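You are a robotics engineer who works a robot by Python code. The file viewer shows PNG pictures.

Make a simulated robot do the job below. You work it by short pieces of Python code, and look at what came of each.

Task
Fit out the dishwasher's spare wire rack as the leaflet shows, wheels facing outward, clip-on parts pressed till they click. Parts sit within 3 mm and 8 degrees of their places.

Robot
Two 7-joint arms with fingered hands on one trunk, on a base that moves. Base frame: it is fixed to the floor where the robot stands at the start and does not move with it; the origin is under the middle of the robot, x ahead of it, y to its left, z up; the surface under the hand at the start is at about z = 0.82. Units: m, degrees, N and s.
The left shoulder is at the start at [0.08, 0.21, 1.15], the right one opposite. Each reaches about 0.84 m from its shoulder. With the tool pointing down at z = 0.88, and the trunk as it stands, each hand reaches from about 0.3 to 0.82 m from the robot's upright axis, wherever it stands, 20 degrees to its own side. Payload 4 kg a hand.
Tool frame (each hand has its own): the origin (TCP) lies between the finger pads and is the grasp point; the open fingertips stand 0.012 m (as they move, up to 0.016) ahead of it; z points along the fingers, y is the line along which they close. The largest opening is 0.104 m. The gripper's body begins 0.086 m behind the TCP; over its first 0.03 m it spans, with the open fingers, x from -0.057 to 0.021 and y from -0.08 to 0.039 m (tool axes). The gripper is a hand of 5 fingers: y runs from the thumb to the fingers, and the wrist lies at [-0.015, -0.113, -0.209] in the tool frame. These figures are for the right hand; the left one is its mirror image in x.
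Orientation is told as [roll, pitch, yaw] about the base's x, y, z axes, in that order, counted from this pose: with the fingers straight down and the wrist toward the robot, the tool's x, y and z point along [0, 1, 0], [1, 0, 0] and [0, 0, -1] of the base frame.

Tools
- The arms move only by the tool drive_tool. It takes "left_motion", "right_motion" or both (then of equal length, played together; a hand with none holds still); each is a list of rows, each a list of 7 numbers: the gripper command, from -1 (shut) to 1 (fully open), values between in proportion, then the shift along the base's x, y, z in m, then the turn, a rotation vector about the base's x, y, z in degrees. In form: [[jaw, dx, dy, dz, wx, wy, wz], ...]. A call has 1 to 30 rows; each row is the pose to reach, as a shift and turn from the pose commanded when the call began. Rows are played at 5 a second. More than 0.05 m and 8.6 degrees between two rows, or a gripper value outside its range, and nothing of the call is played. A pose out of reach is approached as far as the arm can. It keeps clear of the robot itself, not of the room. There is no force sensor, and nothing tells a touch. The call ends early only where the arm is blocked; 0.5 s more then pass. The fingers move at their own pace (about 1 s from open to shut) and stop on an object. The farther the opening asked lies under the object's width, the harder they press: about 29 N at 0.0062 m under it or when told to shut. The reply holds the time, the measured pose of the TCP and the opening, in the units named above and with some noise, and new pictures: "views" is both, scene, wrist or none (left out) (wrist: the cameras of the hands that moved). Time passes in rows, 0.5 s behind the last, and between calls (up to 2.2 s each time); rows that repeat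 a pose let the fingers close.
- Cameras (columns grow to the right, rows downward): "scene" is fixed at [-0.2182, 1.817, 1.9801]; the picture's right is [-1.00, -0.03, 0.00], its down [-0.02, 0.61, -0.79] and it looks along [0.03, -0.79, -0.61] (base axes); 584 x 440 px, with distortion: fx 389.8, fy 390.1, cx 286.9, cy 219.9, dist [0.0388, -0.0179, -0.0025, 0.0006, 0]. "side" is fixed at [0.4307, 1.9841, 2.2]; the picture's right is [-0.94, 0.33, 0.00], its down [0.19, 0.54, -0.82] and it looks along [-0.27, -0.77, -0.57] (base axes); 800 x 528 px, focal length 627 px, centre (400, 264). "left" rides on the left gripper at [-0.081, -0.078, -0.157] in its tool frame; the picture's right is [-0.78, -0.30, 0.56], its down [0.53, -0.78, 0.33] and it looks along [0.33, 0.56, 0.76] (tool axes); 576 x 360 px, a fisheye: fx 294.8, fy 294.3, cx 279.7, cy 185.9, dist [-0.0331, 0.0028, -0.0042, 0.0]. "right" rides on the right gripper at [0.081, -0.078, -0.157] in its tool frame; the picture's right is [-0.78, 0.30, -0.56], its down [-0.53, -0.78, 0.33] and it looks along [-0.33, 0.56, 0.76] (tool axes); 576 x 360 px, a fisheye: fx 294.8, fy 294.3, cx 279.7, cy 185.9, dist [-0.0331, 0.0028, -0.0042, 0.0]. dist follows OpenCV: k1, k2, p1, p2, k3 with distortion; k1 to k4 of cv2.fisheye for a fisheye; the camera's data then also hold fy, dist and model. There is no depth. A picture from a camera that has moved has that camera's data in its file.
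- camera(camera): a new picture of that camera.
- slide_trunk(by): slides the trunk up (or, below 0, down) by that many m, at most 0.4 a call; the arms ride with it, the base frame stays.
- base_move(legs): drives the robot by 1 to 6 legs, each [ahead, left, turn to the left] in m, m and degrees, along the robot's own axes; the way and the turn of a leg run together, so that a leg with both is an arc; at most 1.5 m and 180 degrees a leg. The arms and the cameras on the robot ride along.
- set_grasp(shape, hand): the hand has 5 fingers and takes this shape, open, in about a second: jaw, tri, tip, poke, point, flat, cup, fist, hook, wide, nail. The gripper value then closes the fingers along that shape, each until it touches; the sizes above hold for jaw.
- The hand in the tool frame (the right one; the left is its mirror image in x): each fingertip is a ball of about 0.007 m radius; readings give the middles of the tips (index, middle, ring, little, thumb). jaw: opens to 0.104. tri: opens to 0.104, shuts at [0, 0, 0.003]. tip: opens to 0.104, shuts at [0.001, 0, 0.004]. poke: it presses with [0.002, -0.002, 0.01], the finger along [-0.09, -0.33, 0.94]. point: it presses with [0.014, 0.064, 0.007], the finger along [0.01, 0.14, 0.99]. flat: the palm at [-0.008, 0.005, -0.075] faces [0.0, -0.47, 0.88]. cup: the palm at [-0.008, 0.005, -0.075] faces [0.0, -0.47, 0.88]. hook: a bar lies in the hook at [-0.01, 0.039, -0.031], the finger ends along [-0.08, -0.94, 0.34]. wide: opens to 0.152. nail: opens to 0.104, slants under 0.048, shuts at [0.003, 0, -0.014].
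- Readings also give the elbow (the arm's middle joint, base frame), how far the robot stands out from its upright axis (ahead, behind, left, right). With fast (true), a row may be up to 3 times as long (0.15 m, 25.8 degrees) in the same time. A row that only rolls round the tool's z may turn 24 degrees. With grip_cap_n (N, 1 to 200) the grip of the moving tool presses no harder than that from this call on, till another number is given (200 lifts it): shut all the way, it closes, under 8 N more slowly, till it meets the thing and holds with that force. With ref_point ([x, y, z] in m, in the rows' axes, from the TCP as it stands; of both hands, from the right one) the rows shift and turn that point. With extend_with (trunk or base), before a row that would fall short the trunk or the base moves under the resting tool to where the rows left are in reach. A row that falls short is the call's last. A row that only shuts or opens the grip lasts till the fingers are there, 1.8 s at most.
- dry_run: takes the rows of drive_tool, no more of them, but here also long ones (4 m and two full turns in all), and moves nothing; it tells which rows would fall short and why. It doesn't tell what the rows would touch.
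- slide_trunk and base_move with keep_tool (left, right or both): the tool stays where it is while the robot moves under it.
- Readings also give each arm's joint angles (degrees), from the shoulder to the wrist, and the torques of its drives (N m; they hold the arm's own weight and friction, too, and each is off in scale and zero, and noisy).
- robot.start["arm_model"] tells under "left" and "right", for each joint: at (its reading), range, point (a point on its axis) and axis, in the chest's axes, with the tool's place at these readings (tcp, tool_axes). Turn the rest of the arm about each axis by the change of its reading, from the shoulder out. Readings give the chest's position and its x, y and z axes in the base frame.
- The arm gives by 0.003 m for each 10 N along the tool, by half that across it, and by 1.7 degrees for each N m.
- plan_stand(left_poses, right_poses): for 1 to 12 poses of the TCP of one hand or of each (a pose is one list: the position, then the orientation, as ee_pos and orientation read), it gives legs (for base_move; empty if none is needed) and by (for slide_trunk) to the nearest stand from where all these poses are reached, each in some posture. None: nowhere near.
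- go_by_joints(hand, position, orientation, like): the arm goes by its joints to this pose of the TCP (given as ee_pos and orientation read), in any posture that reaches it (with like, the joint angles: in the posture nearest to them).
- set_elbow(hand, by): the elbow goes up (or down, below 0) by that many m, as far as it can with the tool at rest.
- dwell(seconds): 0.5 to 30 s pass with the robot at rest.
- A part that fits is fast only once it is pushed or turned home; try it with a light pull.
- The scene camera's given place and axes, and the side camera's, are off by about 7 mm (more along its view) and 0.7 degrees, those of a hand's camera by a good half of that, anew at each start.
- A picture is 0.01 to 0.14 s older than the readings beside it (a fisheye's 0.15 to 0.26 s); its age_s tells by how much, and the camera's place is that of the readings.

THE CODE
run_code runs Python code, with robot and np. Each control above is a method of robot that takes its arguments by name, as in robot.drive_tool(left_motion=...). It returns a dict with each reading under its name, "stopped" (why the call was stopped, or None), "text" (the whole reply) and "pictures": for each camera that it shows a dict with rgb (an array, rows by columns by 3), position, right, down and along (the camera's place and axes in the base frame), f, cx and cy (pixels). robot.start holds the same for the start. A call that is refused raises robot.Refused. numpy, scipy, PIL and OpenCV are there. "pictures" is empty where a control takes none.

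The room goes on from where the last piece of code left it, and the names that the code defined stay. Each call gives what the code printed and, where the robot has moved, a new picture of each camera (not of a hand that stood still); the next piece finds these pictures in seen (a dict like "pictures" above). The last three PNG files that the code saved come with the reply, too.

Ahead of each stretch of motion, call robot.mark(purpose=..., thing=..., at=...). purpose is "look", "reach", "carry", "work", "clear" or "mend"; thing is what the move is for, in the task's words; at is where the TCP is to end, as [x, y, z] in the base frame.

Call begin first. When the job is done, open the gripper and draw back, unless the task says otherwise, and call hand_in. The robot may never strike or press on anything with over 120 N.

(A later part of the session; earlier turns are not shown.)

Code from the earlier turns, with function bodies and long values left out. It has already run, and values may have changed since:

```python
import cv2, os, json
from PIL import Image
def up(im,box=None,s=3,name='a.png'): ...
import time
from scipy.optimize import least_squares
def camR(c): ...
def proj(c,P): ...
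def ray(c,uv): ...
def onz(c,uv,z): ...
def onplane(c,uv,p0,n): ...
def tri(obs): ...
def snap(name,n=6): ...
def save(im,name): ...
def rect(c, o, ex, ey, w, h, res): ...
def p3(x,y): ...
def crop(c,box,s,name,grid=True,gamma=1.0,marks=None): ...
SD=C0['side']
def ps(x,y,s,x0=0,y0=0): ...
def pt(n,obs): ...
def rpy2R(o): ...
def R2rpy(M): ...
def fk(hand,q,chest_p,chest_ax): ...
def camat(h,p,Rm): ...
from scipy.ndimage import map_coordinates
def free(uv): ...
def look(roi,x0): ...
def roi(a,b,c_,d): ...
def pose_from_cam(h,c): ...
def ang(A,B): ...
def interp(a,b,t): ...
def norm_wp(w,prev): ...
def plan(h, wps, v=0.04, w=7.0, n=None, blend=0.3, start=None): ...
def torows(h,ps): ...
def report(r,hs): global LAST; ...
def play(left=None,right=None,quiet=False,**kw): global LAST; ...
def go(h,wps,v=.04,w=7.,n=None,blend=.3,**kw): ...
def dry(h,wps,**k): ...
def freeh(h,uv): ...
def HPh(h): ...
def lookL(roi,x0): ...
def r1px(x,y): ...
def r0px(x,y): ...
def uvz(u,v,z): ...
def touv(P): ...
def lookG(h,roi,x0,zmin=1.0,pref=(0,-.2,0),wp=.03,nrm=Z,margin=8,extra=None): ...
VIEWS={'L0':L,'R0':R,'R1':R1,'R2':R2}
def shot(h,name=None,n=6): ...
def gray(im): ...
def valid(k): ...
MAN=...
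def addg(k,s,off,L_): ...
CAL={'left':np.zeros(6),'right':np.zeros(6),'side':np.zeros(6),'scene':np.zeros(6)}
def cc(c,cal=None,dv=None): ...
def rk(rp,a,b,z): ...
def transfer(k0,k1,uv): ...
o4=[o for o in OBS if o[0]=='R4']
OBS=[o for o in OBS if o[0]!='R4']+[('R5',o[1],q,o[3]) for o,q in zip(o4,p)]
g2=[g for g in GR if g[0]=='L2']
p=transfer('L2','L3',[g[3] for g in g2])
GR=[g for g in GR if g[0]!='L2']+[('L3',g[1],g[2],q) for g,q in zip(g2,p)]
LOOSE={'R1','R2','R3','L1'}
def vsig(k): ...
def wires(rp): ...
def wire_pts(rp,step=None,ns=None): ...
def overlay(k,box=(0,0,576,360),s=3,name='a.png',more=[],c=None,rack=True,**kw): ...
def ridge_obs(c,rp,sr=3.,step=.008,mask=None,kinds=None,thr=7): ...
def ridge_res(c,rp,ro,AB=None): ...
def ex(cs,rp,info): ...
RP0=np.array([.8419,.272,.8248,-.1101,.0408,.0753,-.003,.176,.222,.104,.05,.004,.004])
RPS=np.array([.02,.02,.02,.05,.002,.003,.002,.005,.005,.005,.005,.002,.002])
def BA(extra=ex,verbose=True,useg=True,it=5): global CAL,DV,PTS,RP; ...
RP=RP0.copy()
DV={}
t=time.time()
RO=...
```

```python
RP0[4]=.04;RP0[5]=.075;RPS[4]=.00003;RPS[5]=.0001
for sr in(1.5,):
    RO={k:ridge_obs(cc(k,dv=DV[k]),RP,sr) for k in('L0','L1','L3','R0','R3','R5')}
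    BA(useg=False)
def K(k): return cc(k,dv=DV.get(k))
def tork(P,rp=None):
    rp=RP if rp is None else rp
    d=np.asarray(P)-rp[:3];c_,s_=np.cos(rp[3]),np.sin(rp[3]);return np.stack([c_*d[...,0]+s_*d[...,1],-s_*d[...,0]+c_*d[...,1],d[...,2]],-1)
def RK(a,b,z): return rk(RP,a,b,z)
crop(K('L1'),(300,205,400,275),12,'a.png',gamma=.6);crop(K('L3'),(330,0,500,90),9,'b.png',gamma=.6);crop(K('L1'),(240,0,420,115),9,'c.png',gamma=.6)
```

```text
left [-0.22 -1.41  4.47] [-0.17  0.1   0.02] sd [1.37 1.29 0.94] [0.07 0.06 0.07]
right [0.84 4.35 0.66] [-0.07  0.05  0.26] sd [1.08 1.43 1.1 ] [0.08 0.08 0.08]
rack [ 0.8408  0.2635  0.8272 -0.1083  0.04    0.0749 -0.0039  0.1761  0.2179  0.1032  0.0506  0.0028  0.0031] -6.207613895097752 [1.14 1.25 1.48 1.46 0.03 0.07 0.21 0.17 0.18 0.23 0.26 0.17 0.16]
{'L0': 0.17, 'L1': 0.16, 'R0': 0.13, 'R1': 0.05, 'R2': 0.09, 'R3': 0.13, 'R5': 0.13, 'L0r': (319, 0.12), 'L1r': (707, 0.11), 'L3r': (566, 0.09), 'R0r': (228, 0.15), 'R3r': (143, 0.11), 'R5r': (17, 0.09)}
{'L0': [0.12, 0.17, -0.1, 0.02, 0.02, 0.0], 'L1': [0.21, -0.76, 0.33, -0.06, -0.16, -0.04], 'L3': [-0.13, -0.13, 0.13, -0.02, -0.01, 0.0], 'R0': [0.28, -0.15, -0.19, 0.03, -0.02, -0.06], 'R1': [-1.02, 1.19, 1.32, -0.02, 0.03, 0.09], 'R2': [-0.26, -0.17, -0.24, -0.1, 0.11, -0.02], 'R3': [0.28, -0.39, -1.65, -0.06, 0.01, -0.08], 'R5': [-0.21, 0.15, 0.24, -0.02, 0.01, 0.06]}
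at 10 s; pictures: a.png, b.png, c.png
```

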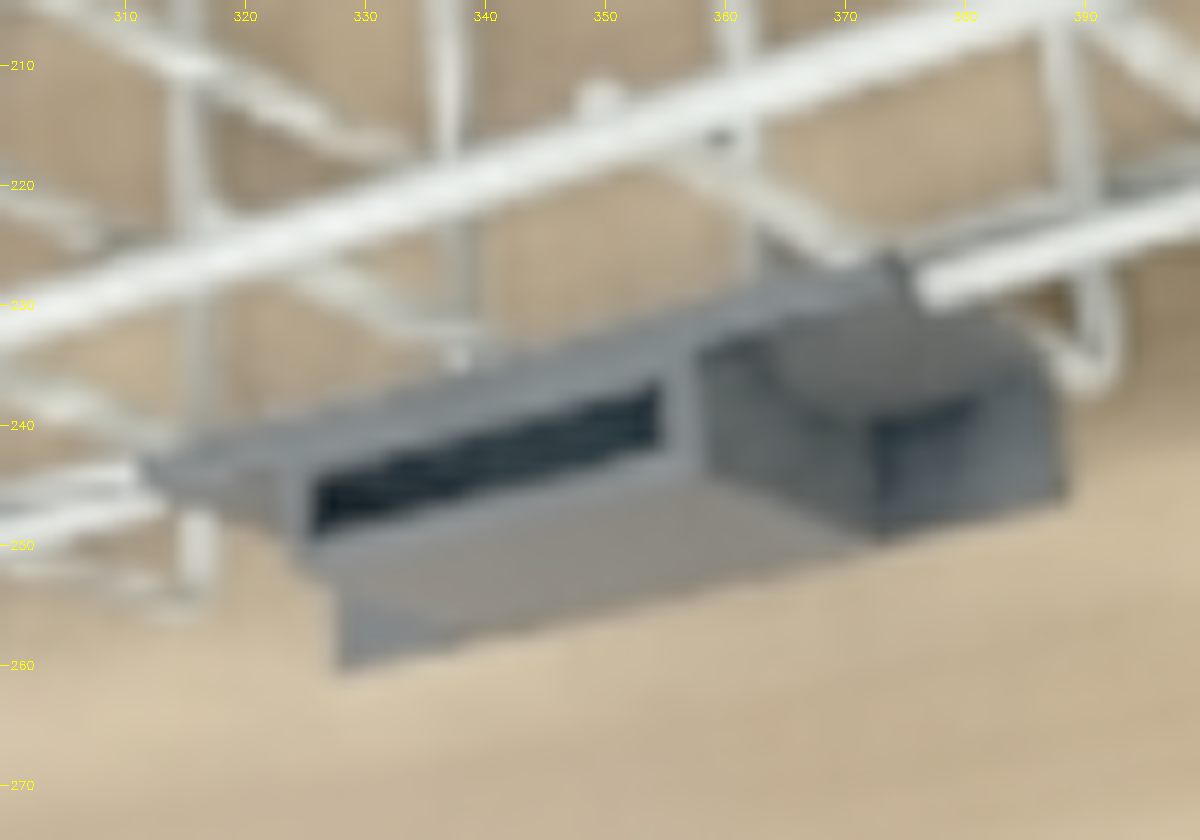

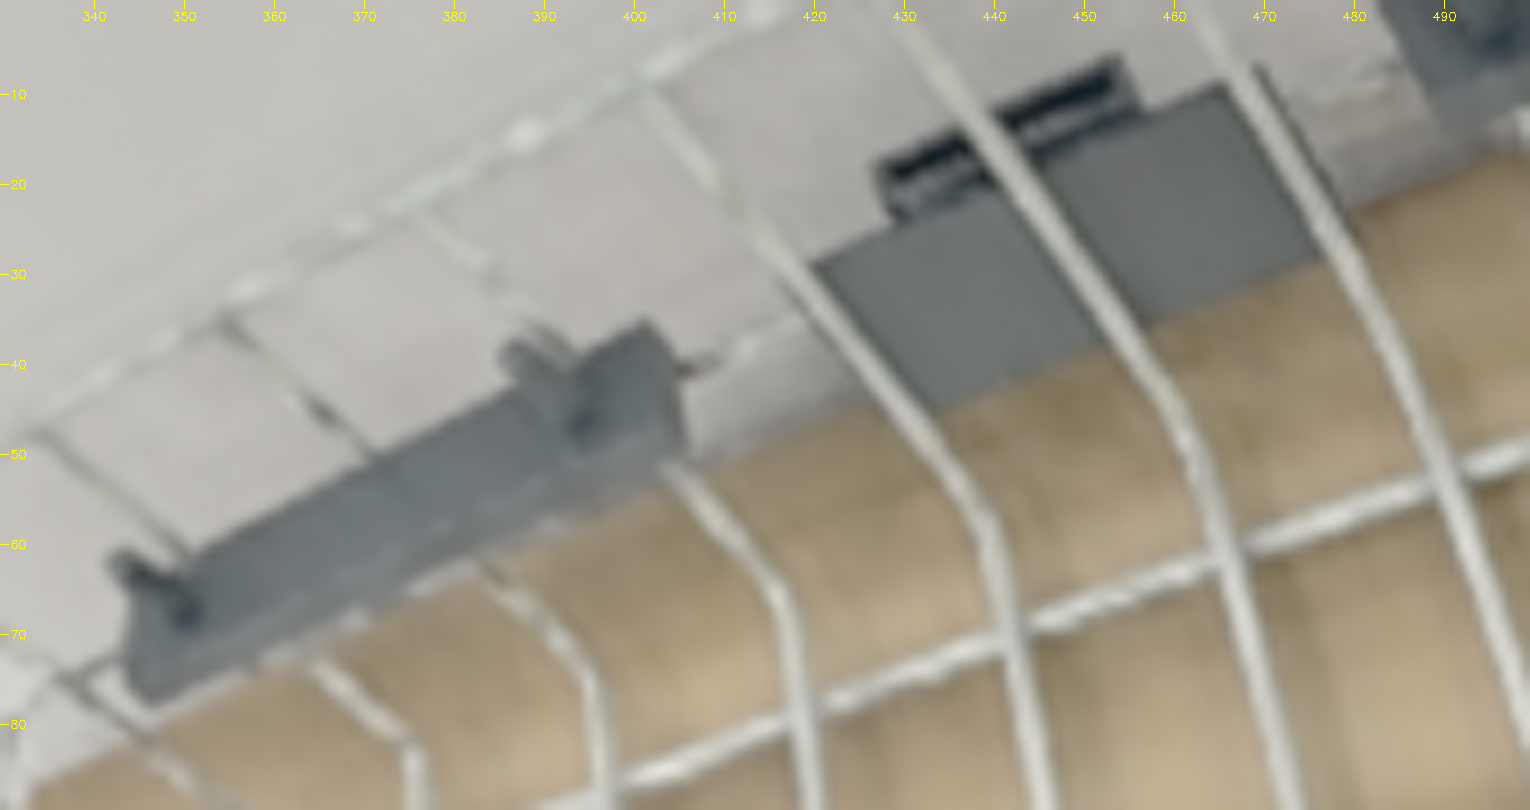

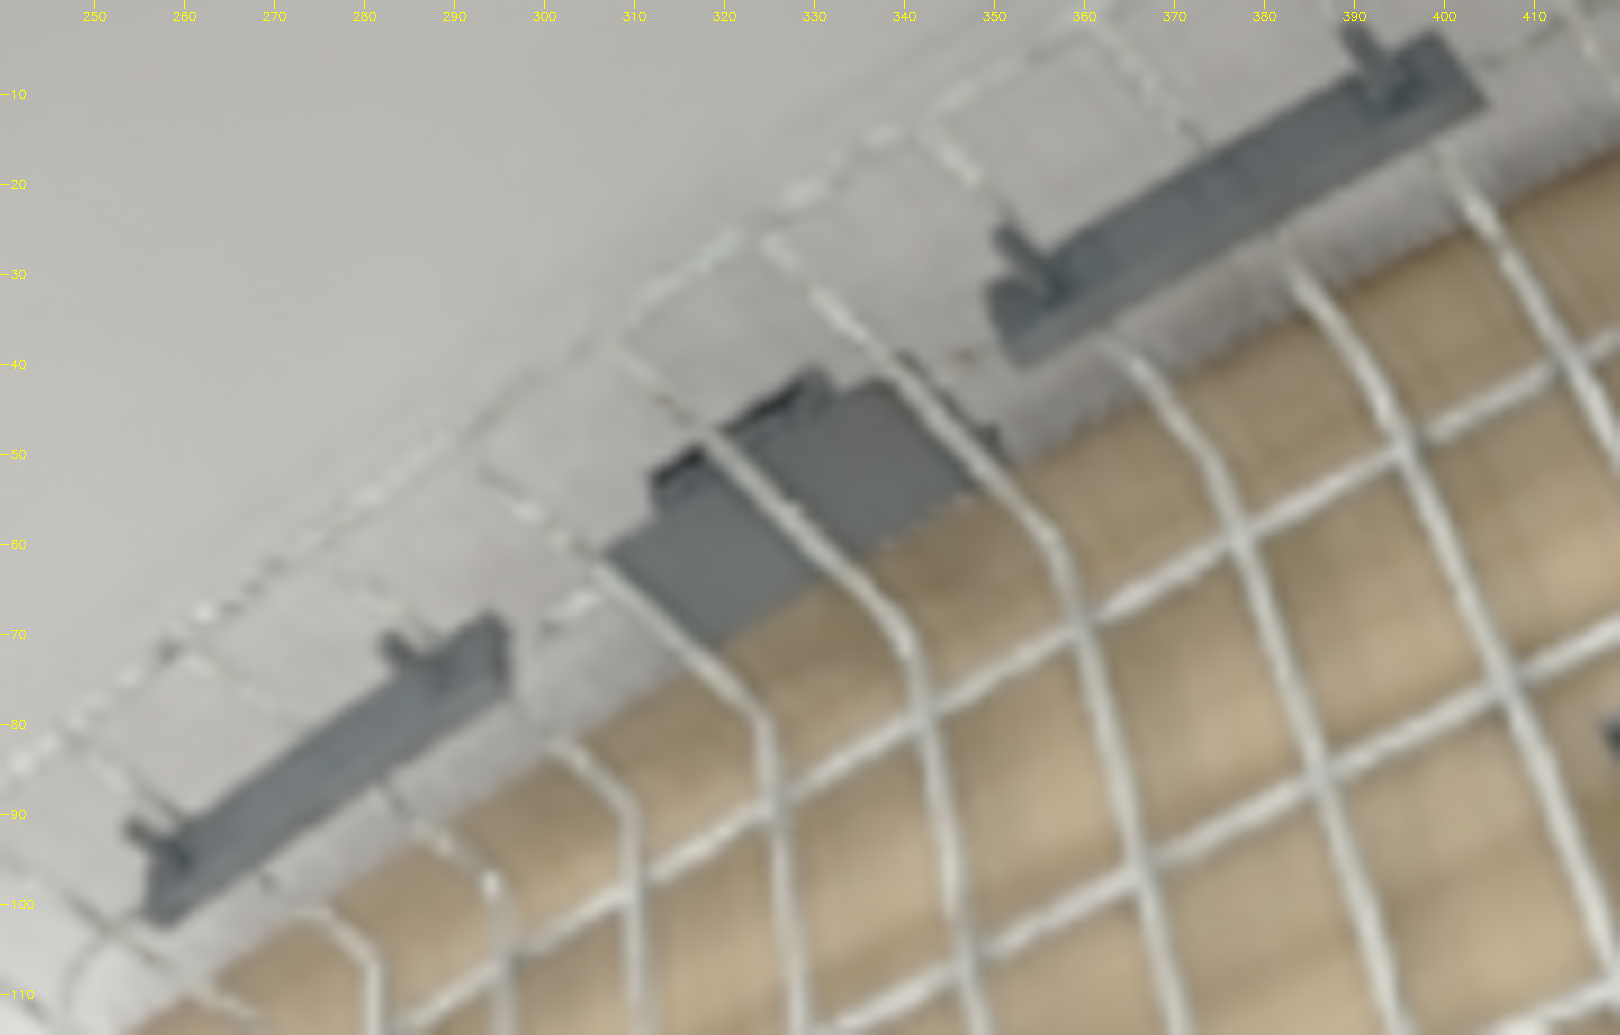

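```python
def trk(n,obs):
    P,e=tri([(K(k),uv) for k,uv in obs]);print(n,(tork(P)*1e3).round(1),e);return tork(P)
def onrk(k,uv,axis,val):
    c=K(k);nrm=RK(*np.eye(3)[axis])-RK(0,0,0);return tork(onplane(c,uv,RK(*(np.eye(3)[axis]*val)),nrm))
a1=lambda x,y:('L1',ps(x,y,12,300,205));b3=lambda x,y:('L3',ps(x,y,9,330,0));c1=lambda x,y:('L1',ps(x,y,9,240,0))
r3=lambda x,y:('R3',ps(x,y,6,0,0));l0=lambda x,y:('L0',ps(x,y,6,190,40));l3=lambda x,y:('L3',ps(x,y,4,250,0));l1=lambda x,y:('L1',ps(x,y,4,200,0))
trk('pinLL top',[b3(121,563),c1(135,827)]);trk('pinLL base',[b3(188,612),c1(180,860)])
trk('pinLR top',[b3(513,350),c1(392,642)]);trk('pinLR base',[b3(585,425),c1(440,676)])
trk('pinRL top',[c1(1003,234),r3(218,109)]);trk('pinRR top',[c1(1352,30),r3(398,199),l0(439,222)])
trk('ledge L front-left bottom',[b3(152,707),c1(163,929)])
trk('ledge L back right top',[b3(648,318),c1(497,611)])
trk('far slot L',[b3(872,160),c1(648,477)]);trk('far slot R',[b3(1120,55),c1(817,367)])
for uv in [(100,755),(700,470),(1500,165)]: print('wall',(onrk(*b3(*uv),2,.82-RP[2])*1e3).round(0))
for uv in [(200,985),(1000,480),(1600,150)]: print('wall',(onrk(*c1(*uv),2,.82-RP[2])*1e3).round(0))
print('table left edge',[(onrk(*l3(*uv),2,.82-RP[2])*1e3).round(0) for uv in[(333,355),(190,1400)]])
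trk('near slot inner L front',[a1(312,540),l3(783,1384)]);trk('near slot inner R front',[a1(662,447),l3(957,1392)])
trk('near outer L front',[a1(290,565),l3(766,1390)]);trk('near outer R front',[a1(703,475),l3(970,1405)])
for nm,o1,o3 in [('t3',(753,673),(1264,1051)),('t4',(675,762),(1085,1086)),('t6',(402,808),(696,1090)),('t7',(371,870),(601,1100))]: trk(nm,[l1(*o1),l3(*o3)])
crop(K('L3'),(260,110,420,300),8,'a.png',gamma=.6);crop(K('L1'),(405,60,485,150),14,'b.png',gamma=.6);crop(K('L3'),(410,310,540,360),10,'c.png',gamma=.6)
```

```text
pinLL top [165.6 164.1  75.6] [[0.1, -0.2], [-0.1, 0.1]]
pinLL base [156.3 157.   66.8] [[-0.1, 0.1], [0.0, -0.1]]
pinLR top [170.3  85.   72.9] [[-0.0, 0.1], [0.0, -0.1]]
pinLR base [154.1  76.3  67.6] [[0.3, -0.7], [-0.2, 0.5]]
pinRL top [161.2 -79.5  79. ] [[0.1, 0.1], [0.1, -0.1]]
pinRR top [ 159.9 -160.2   80.1] [[-0.0, 0.0], [-0.1, 0.0], [0.0, -0.1]]
ledge L front-left bottom [149.3 171.8  58.3] [[0.2, -0.2], [-0.1, 0.2]]
ledge L back right top [184.4  69.4  56. ] [[-0.1, 0.3], [0.0, -0.2]]
far slot L [191.7  23.   59.1] [[-0.0, 0.5], [0.0, -0.4]]
far slot R [190.5 -23.   59.4] [[0.0, 0.2], [-0.0, -0.2]]
wall [221. 249.  -7.]
wall [220.  97.  -7.]
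wall [215. -73.  -7.]
wall [218. 235.  -7.]
wall [216. -28.  -7.]
wall [ 216. -191.   -7.]
table left edge [array([218., 270.,  -7.]), array([-252.,  270.,   -7.])]
near slot inner L front [-188.9   18.7   62.4] [[0.2, -0.1], [-0.3, 0.2]]
near slot inner R front [-188.2  -20.8   61.9] [[0.3, -0.3], [-0.4, 0.3]]
near outer L front [-190.6   22.5   61.2] [[-0.0, 0.0], [0.0, -0.0]]
near outer R front [-191.1  -23.9   60. ] [[0.3, -0.3], [-0.5, 0.4]]
t3 [-127.3  -80.    82. ] [[0.0, -0.1], [-0.1, 0.1]]
t4 [-127.8  -40.1   53.1] [[0.1, -0.2], [-0.2, 0.2]]
t6 [-127.4   40.2   82.7] [[0.0, -0.0], [-0.0, 0.0]]
t7 [-127.5   80.3   52. ] [[0.1, -0.1], [-0.1, 0.1]]
at 10 s; pictures: a.png, b.png, c.png
```

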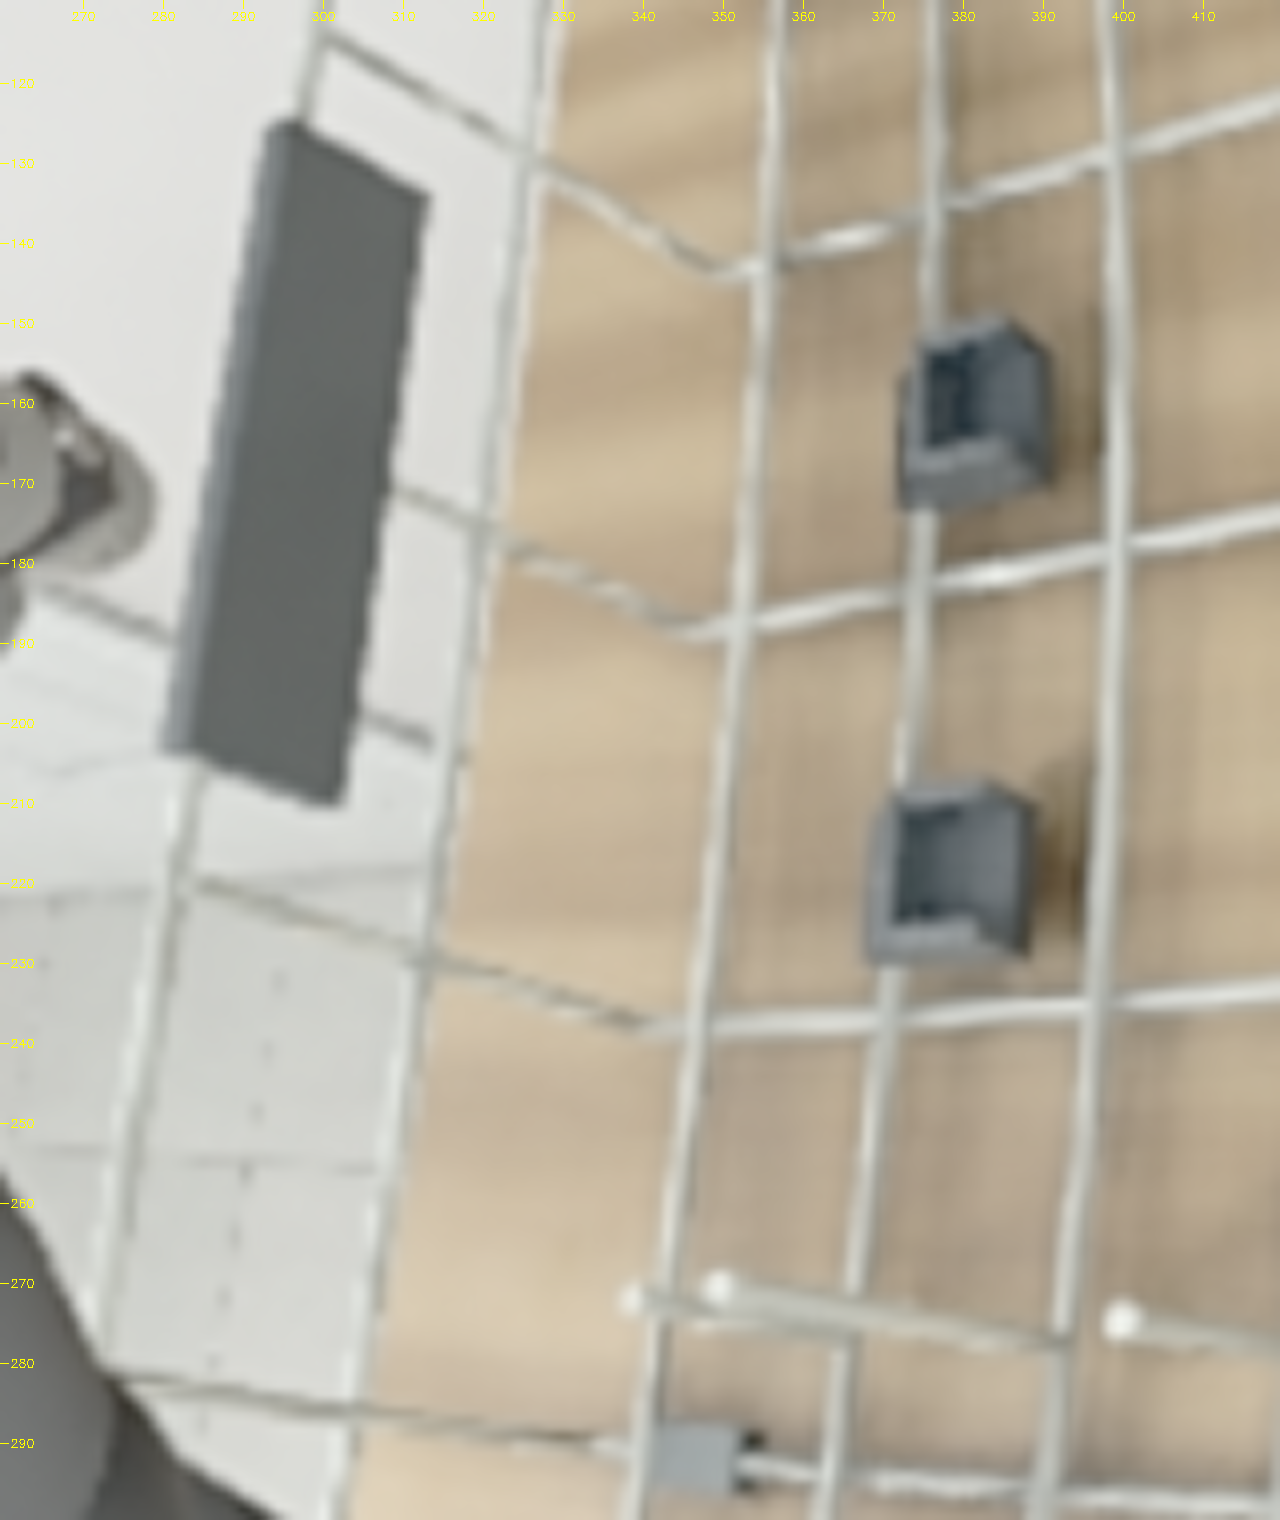

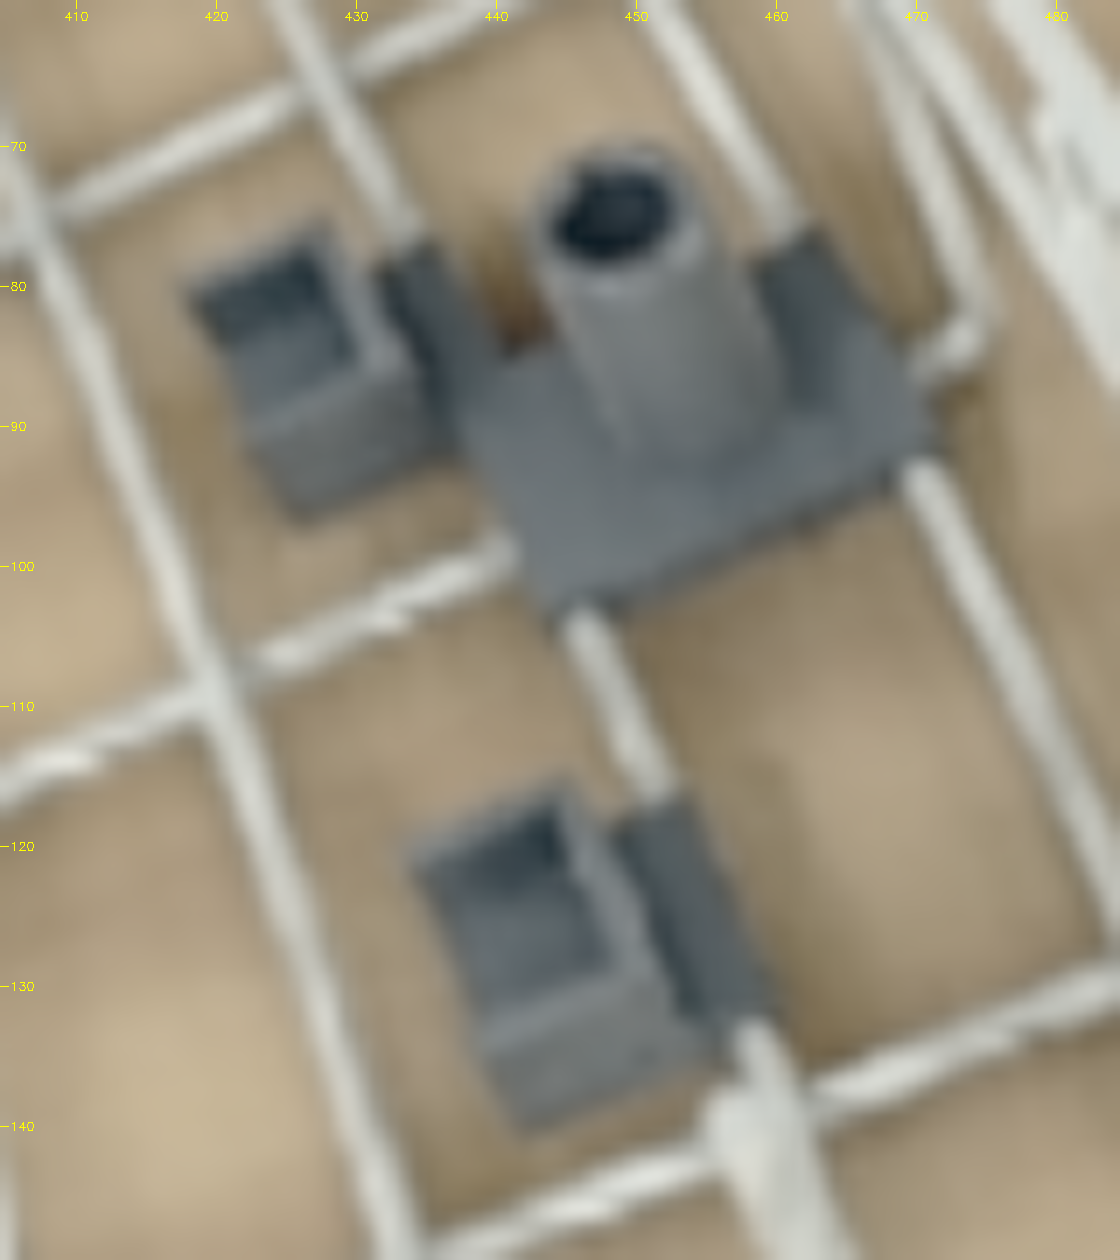

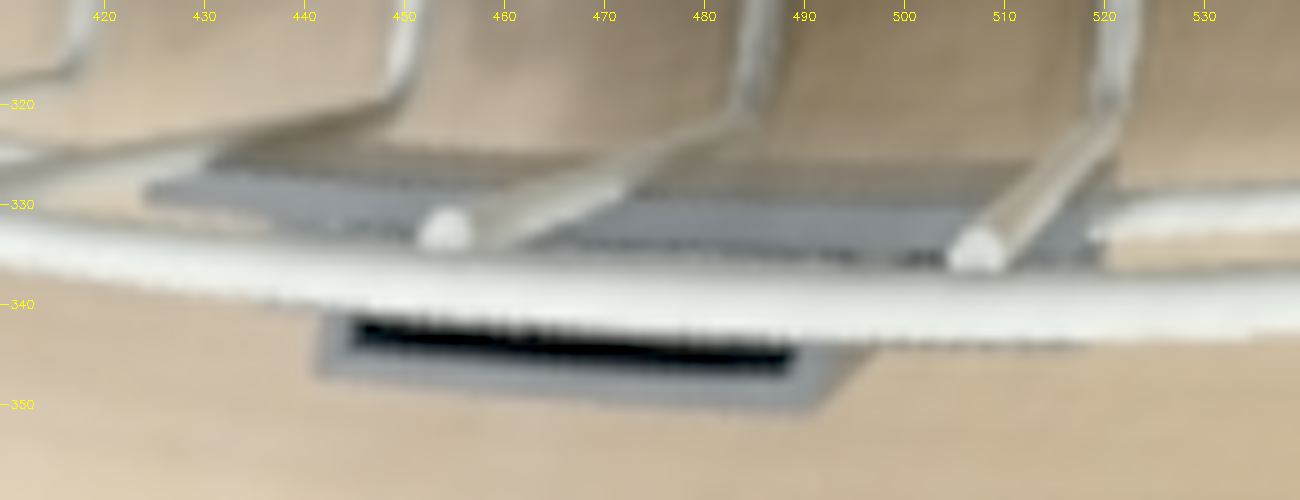

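```python
P3=lambda k,x,y:(k,p3(x,y))
trk('switch c',[P3('L0',101,594),P3('L1',283,414),P3('L2',391,308)])
trk('bracket L end',[P3('L0',157,437),P3('L1',363,225),P3('L2',466,95)])
trk('bracket R end',[P3('R0',1291,118),P3('R3',1302,237),P3('R4',1507,152)])
trk('bracket R top',[P3('R0',1388,50),P3('R3',1393,138),P3('R4',1614,104)])
trk('shelf front left corner',[P3('L1',90,558),P3('L2',122,545)])
trk('shelf front right corner',[P3('R0',1610,440),('R1',[561,187]),('R2',[570,190])])
trk('leaflet TR',[P3('R0',1213,203),P3('R3',1254,370),P3('R4',1431,243)])
print('table front edge',[(onrk(*P3('L0',*uv),2,.82-RP[2])*1e3).round(0) for uv in[(1200,1078),(1727,838)]],(tork(onz(SD,ps(656,1175,3),.82))*1e3).round(0))
crop(K('R5'),(140,235,270,350),10,'a.png');crop(K('R5'),(50,50,200,200),8,'b.png');crop(K('R0'),(195,240,290,350),10,'c.png',gamma=.8)
```

```text
switch c [195.4 653.3 314.3] [[-0.1, -0.1], [-0.6, -1.1], [0.9, 1.5]]
bracket L end [208.  363.7 330.5] [[0.2, 0.4], [-1.0, -0.6], [1.2, 0.1]]
bracket R end [ 215.3 -689.5  331.3] [[-0.5, -1.3], [-0.9, -0.1], [1.2, 1.9]]
bracket R top [ 218.8 -690.4  418.7] [[-0.3, -0.6], [-0.3, -0.3], [0.4, 1.1]]
shelf front left corner [-91.3 453.3 421.1] [[-0.5, -0.6], [0.6, 0.7]]
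shelf front right corner [-106.  -769.1  424.3] [[-0.3, 1.3], [-1.3, -4.0], [1.5, 1.5]]
leaflet TR [ 166.2 -695.   257.9] [[-0.3, -0.1], [-0.7, -0.3], [0.9, 0.7]]
table front edge [array([-379., -205.,   -7.]), array([-392., -484.,   -7.])] [-369.  269.   -7.]
at 10 s; pictures: a.png, b.png, c.png
```

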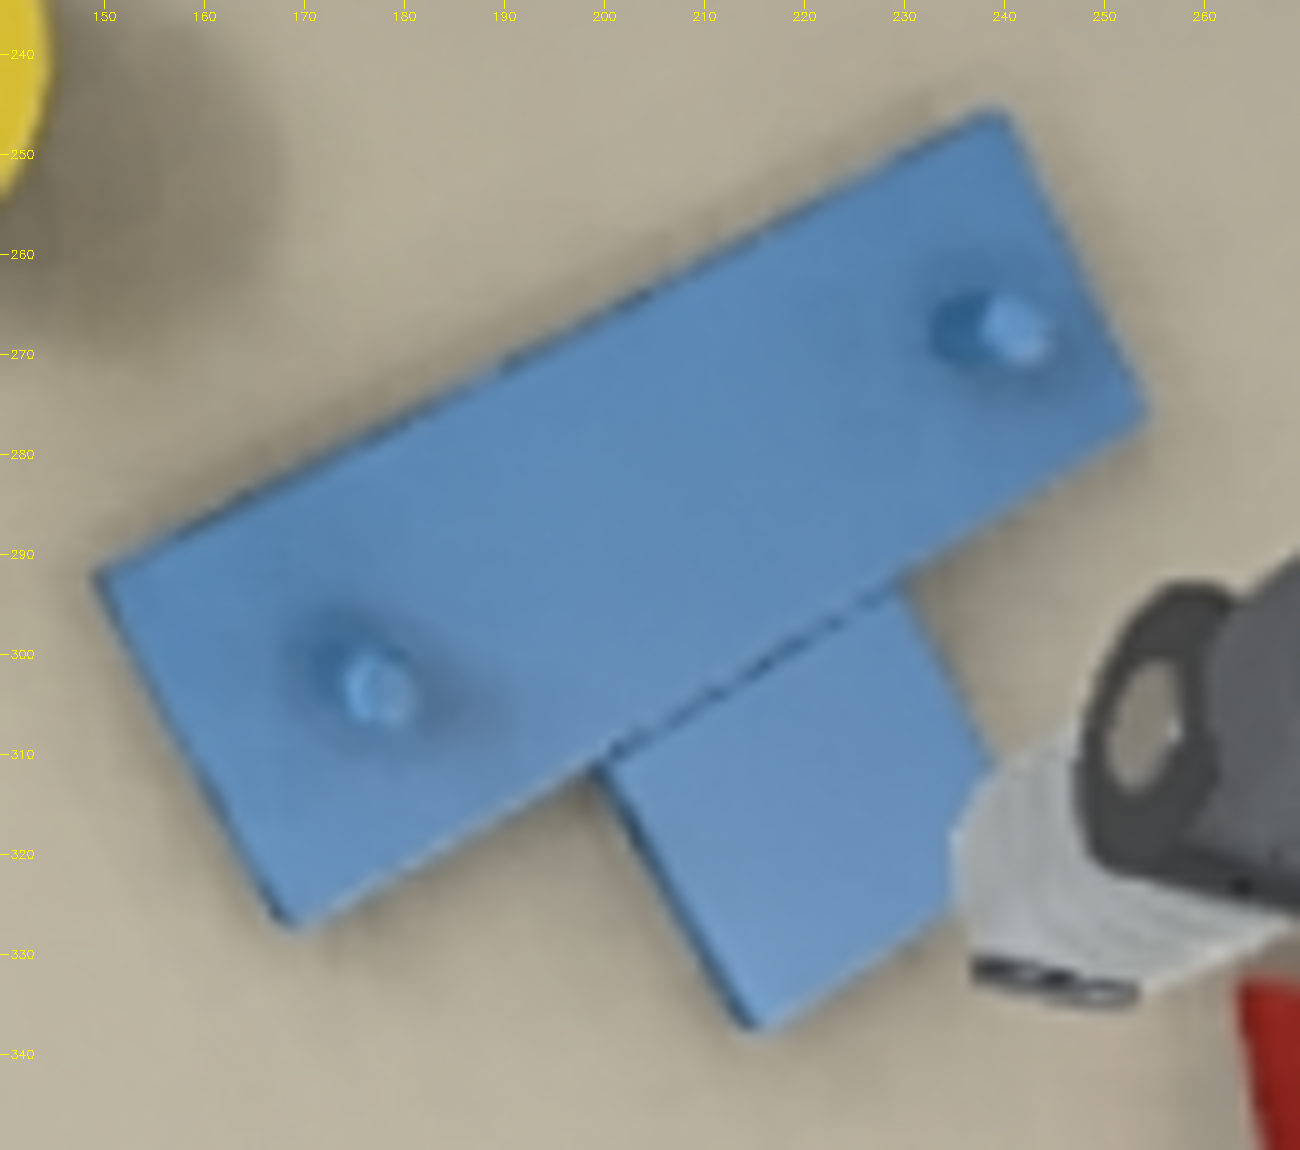

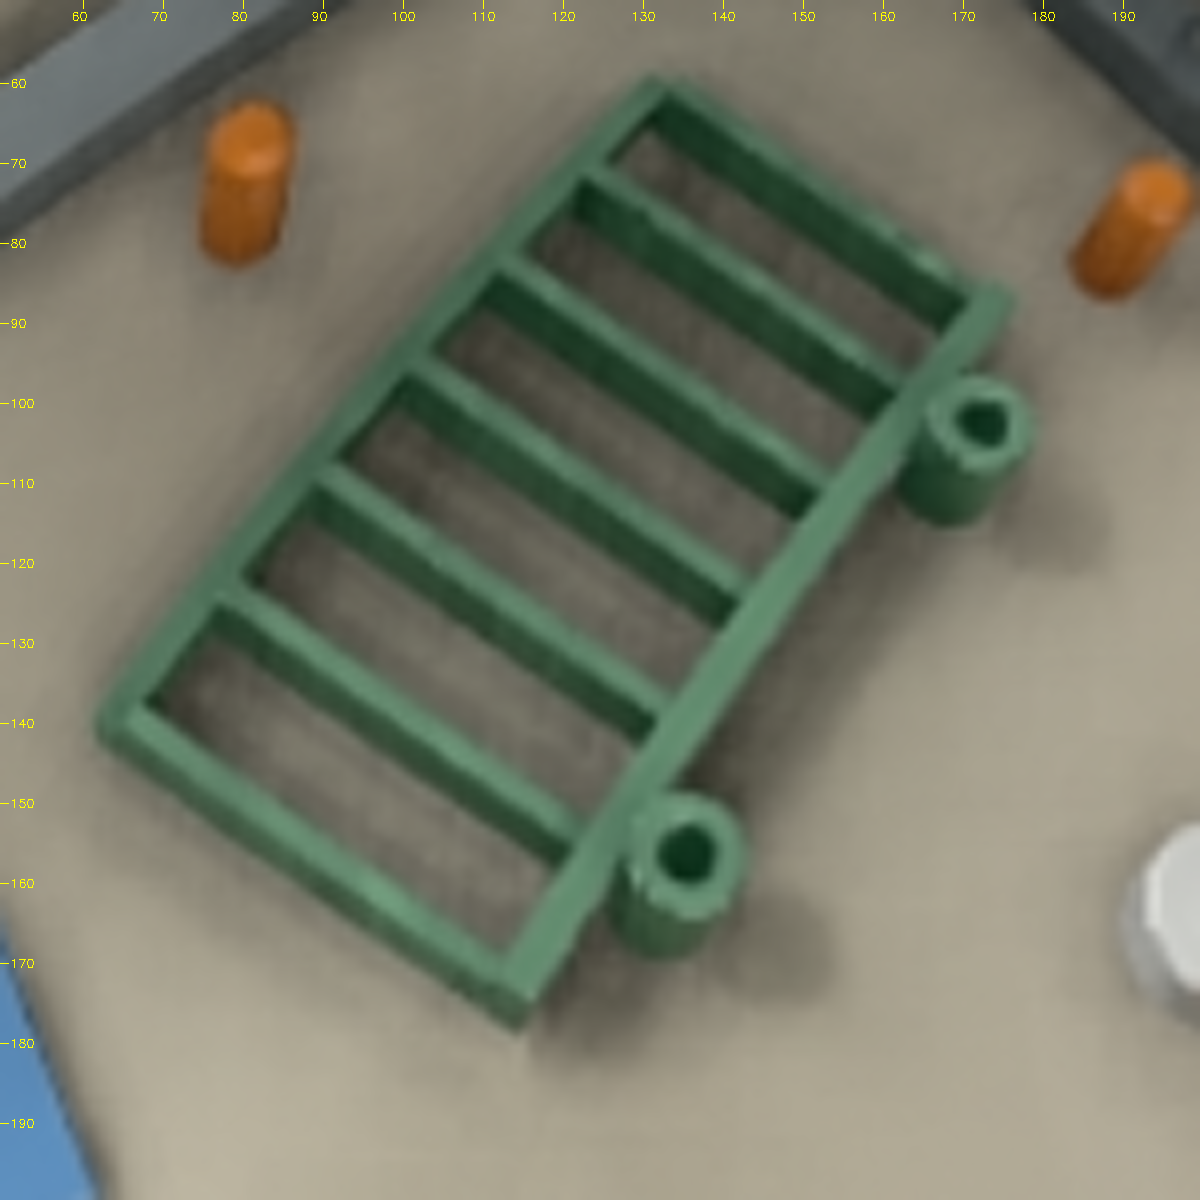

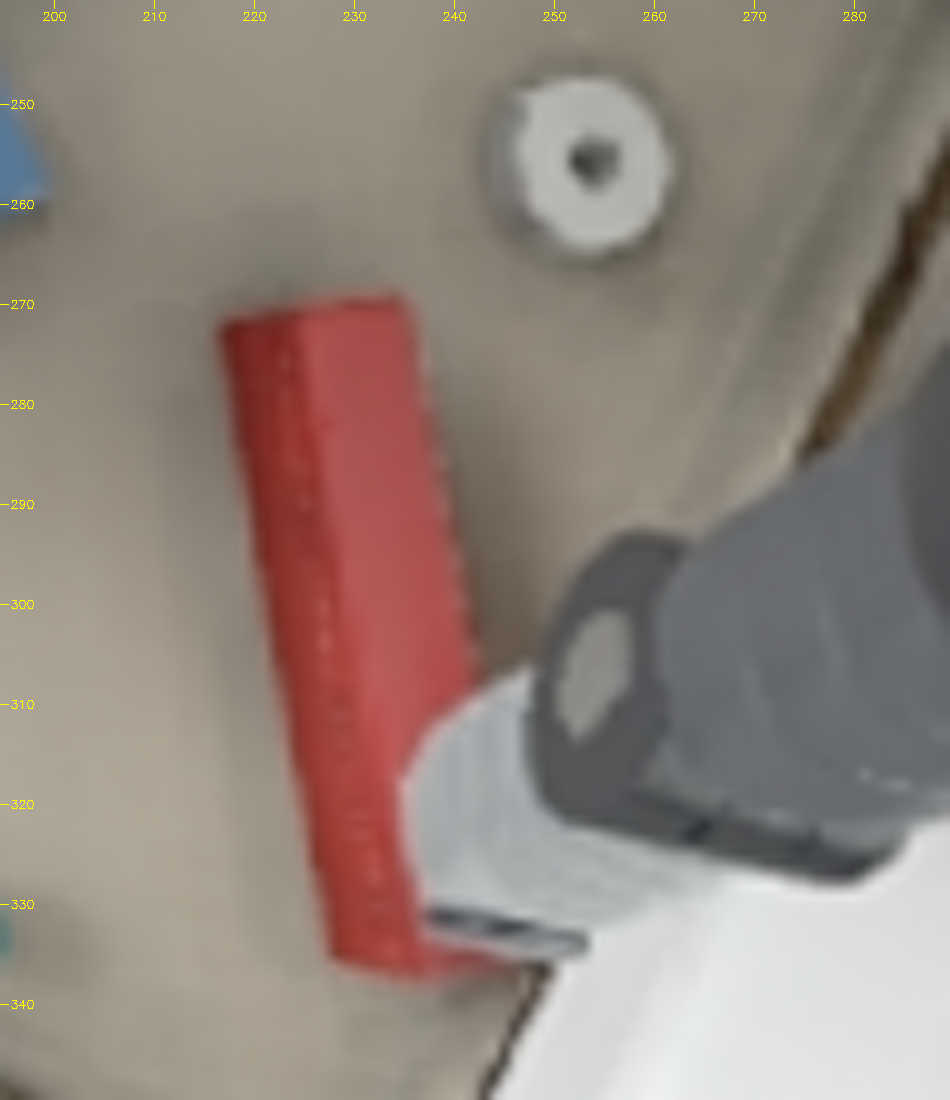

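```python
TH=RP[3];U=np.array([np.cos(TH),np.sin(TH),0]);V=np.array([-np.sin(TH),np.cos(TH),0])
for n_ in MAN: print(n_,PTS[n_].round(4),touv(PTS[n_]).round(4))
def top(k,u0,u1,v0,v1,z,res,name=None,gamma=1):
    c=K(k) if isinstance(k,str) else k
    im=rect(c,uvz(u1,v1,z),-V,-U,v1-v0,u1-u0,res);im=np.ascontiguousarray((255*(np.clip(im,0,255)/255)**gamma).astype(np.uint8))
    st=.02 if res>.00015 else .01
    for v in np.arange(np.ceil(v0/st)*st,v1,st):
        X=int((v1-v)/res);cv2.line(im,(X,0),(X,8),(255,255,0),1);cv2.putText(im,'%d'%round(v*1e3),(X-12,20),0,.4,(255,255,0),1)
    for u in np.arange(np.ceil(u0/st)*st,u1,st):
        Y=int((u1-u)/res);cv2.line(im,(0,Y),(8,Y),(255,255,0),1);cv2.putText(im,'%d'%round(u*1e3),(10,Y+4),0,.4,(255,255,0),1)
    if name:Image.fromarray(im).save(name)
    return im
top('R0',.42,.84,-.42,.14,.827,.00035,'a.png');top('L0',.42,.84,-.42,.14,.827,.00035,'b.png');top('R5',.42,.84,-.42,.14,.827,.00035,'c.png')
```

```text
w1 [ 0.6552 -0.2079  0.8348] [ 0.6738 -0.1359  0.8348]
w2 [ 0.7123 -0.2572  0.8352] [ 0.736  -0.1786  0.8352]
w3 [ 0.456  -0.1606  0.8336] [ 0.4706 -0.1104  0.8336]
yel [ 0.5352 -0.1756  0.8511] [ 0.5511 -0.1167  0.8511]
ringA1 [ 0.6098 -0.1421  0.8421] [ 0.6216 -0.0753  0.8421]
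ringA2 [ 0.6892 -0.1371  0.8417] [ 0.6999 -0.0617  0.8417]
cAc1 [ 0.4507 -0.1013  0.8278] [ 0.459  -0.052   0.8278]
cAc2 [ 0.4839 -0.1195  0.8271] [ 0.494  -0.0664  0.8271]
cAt1 [ 0.5336 -0.1042  0.8279] [ 0.5418 -0.0459  0.8279]
cAt2 [ 0.553 -0.07   0.828] [ 0.5573 -0.0098  0.828 ]
cBc1 [ 0.5995 -0.2894  0.8291] [ 0.6272 -0.2229  0.8291]
cBc2 [ 0.5066 -0.223   0.8225] [ 0.5278 -0.1669  0.8225]
cBc3 [ 0.4836 -0.254   0.8296] [ 0.5082 -0.2002  0.8296]
post [0.8202 0.0814 0.8625] [0.8065 0.1697 0.8625]
at 10 s; pictures: a.png, b.png, c.png
```

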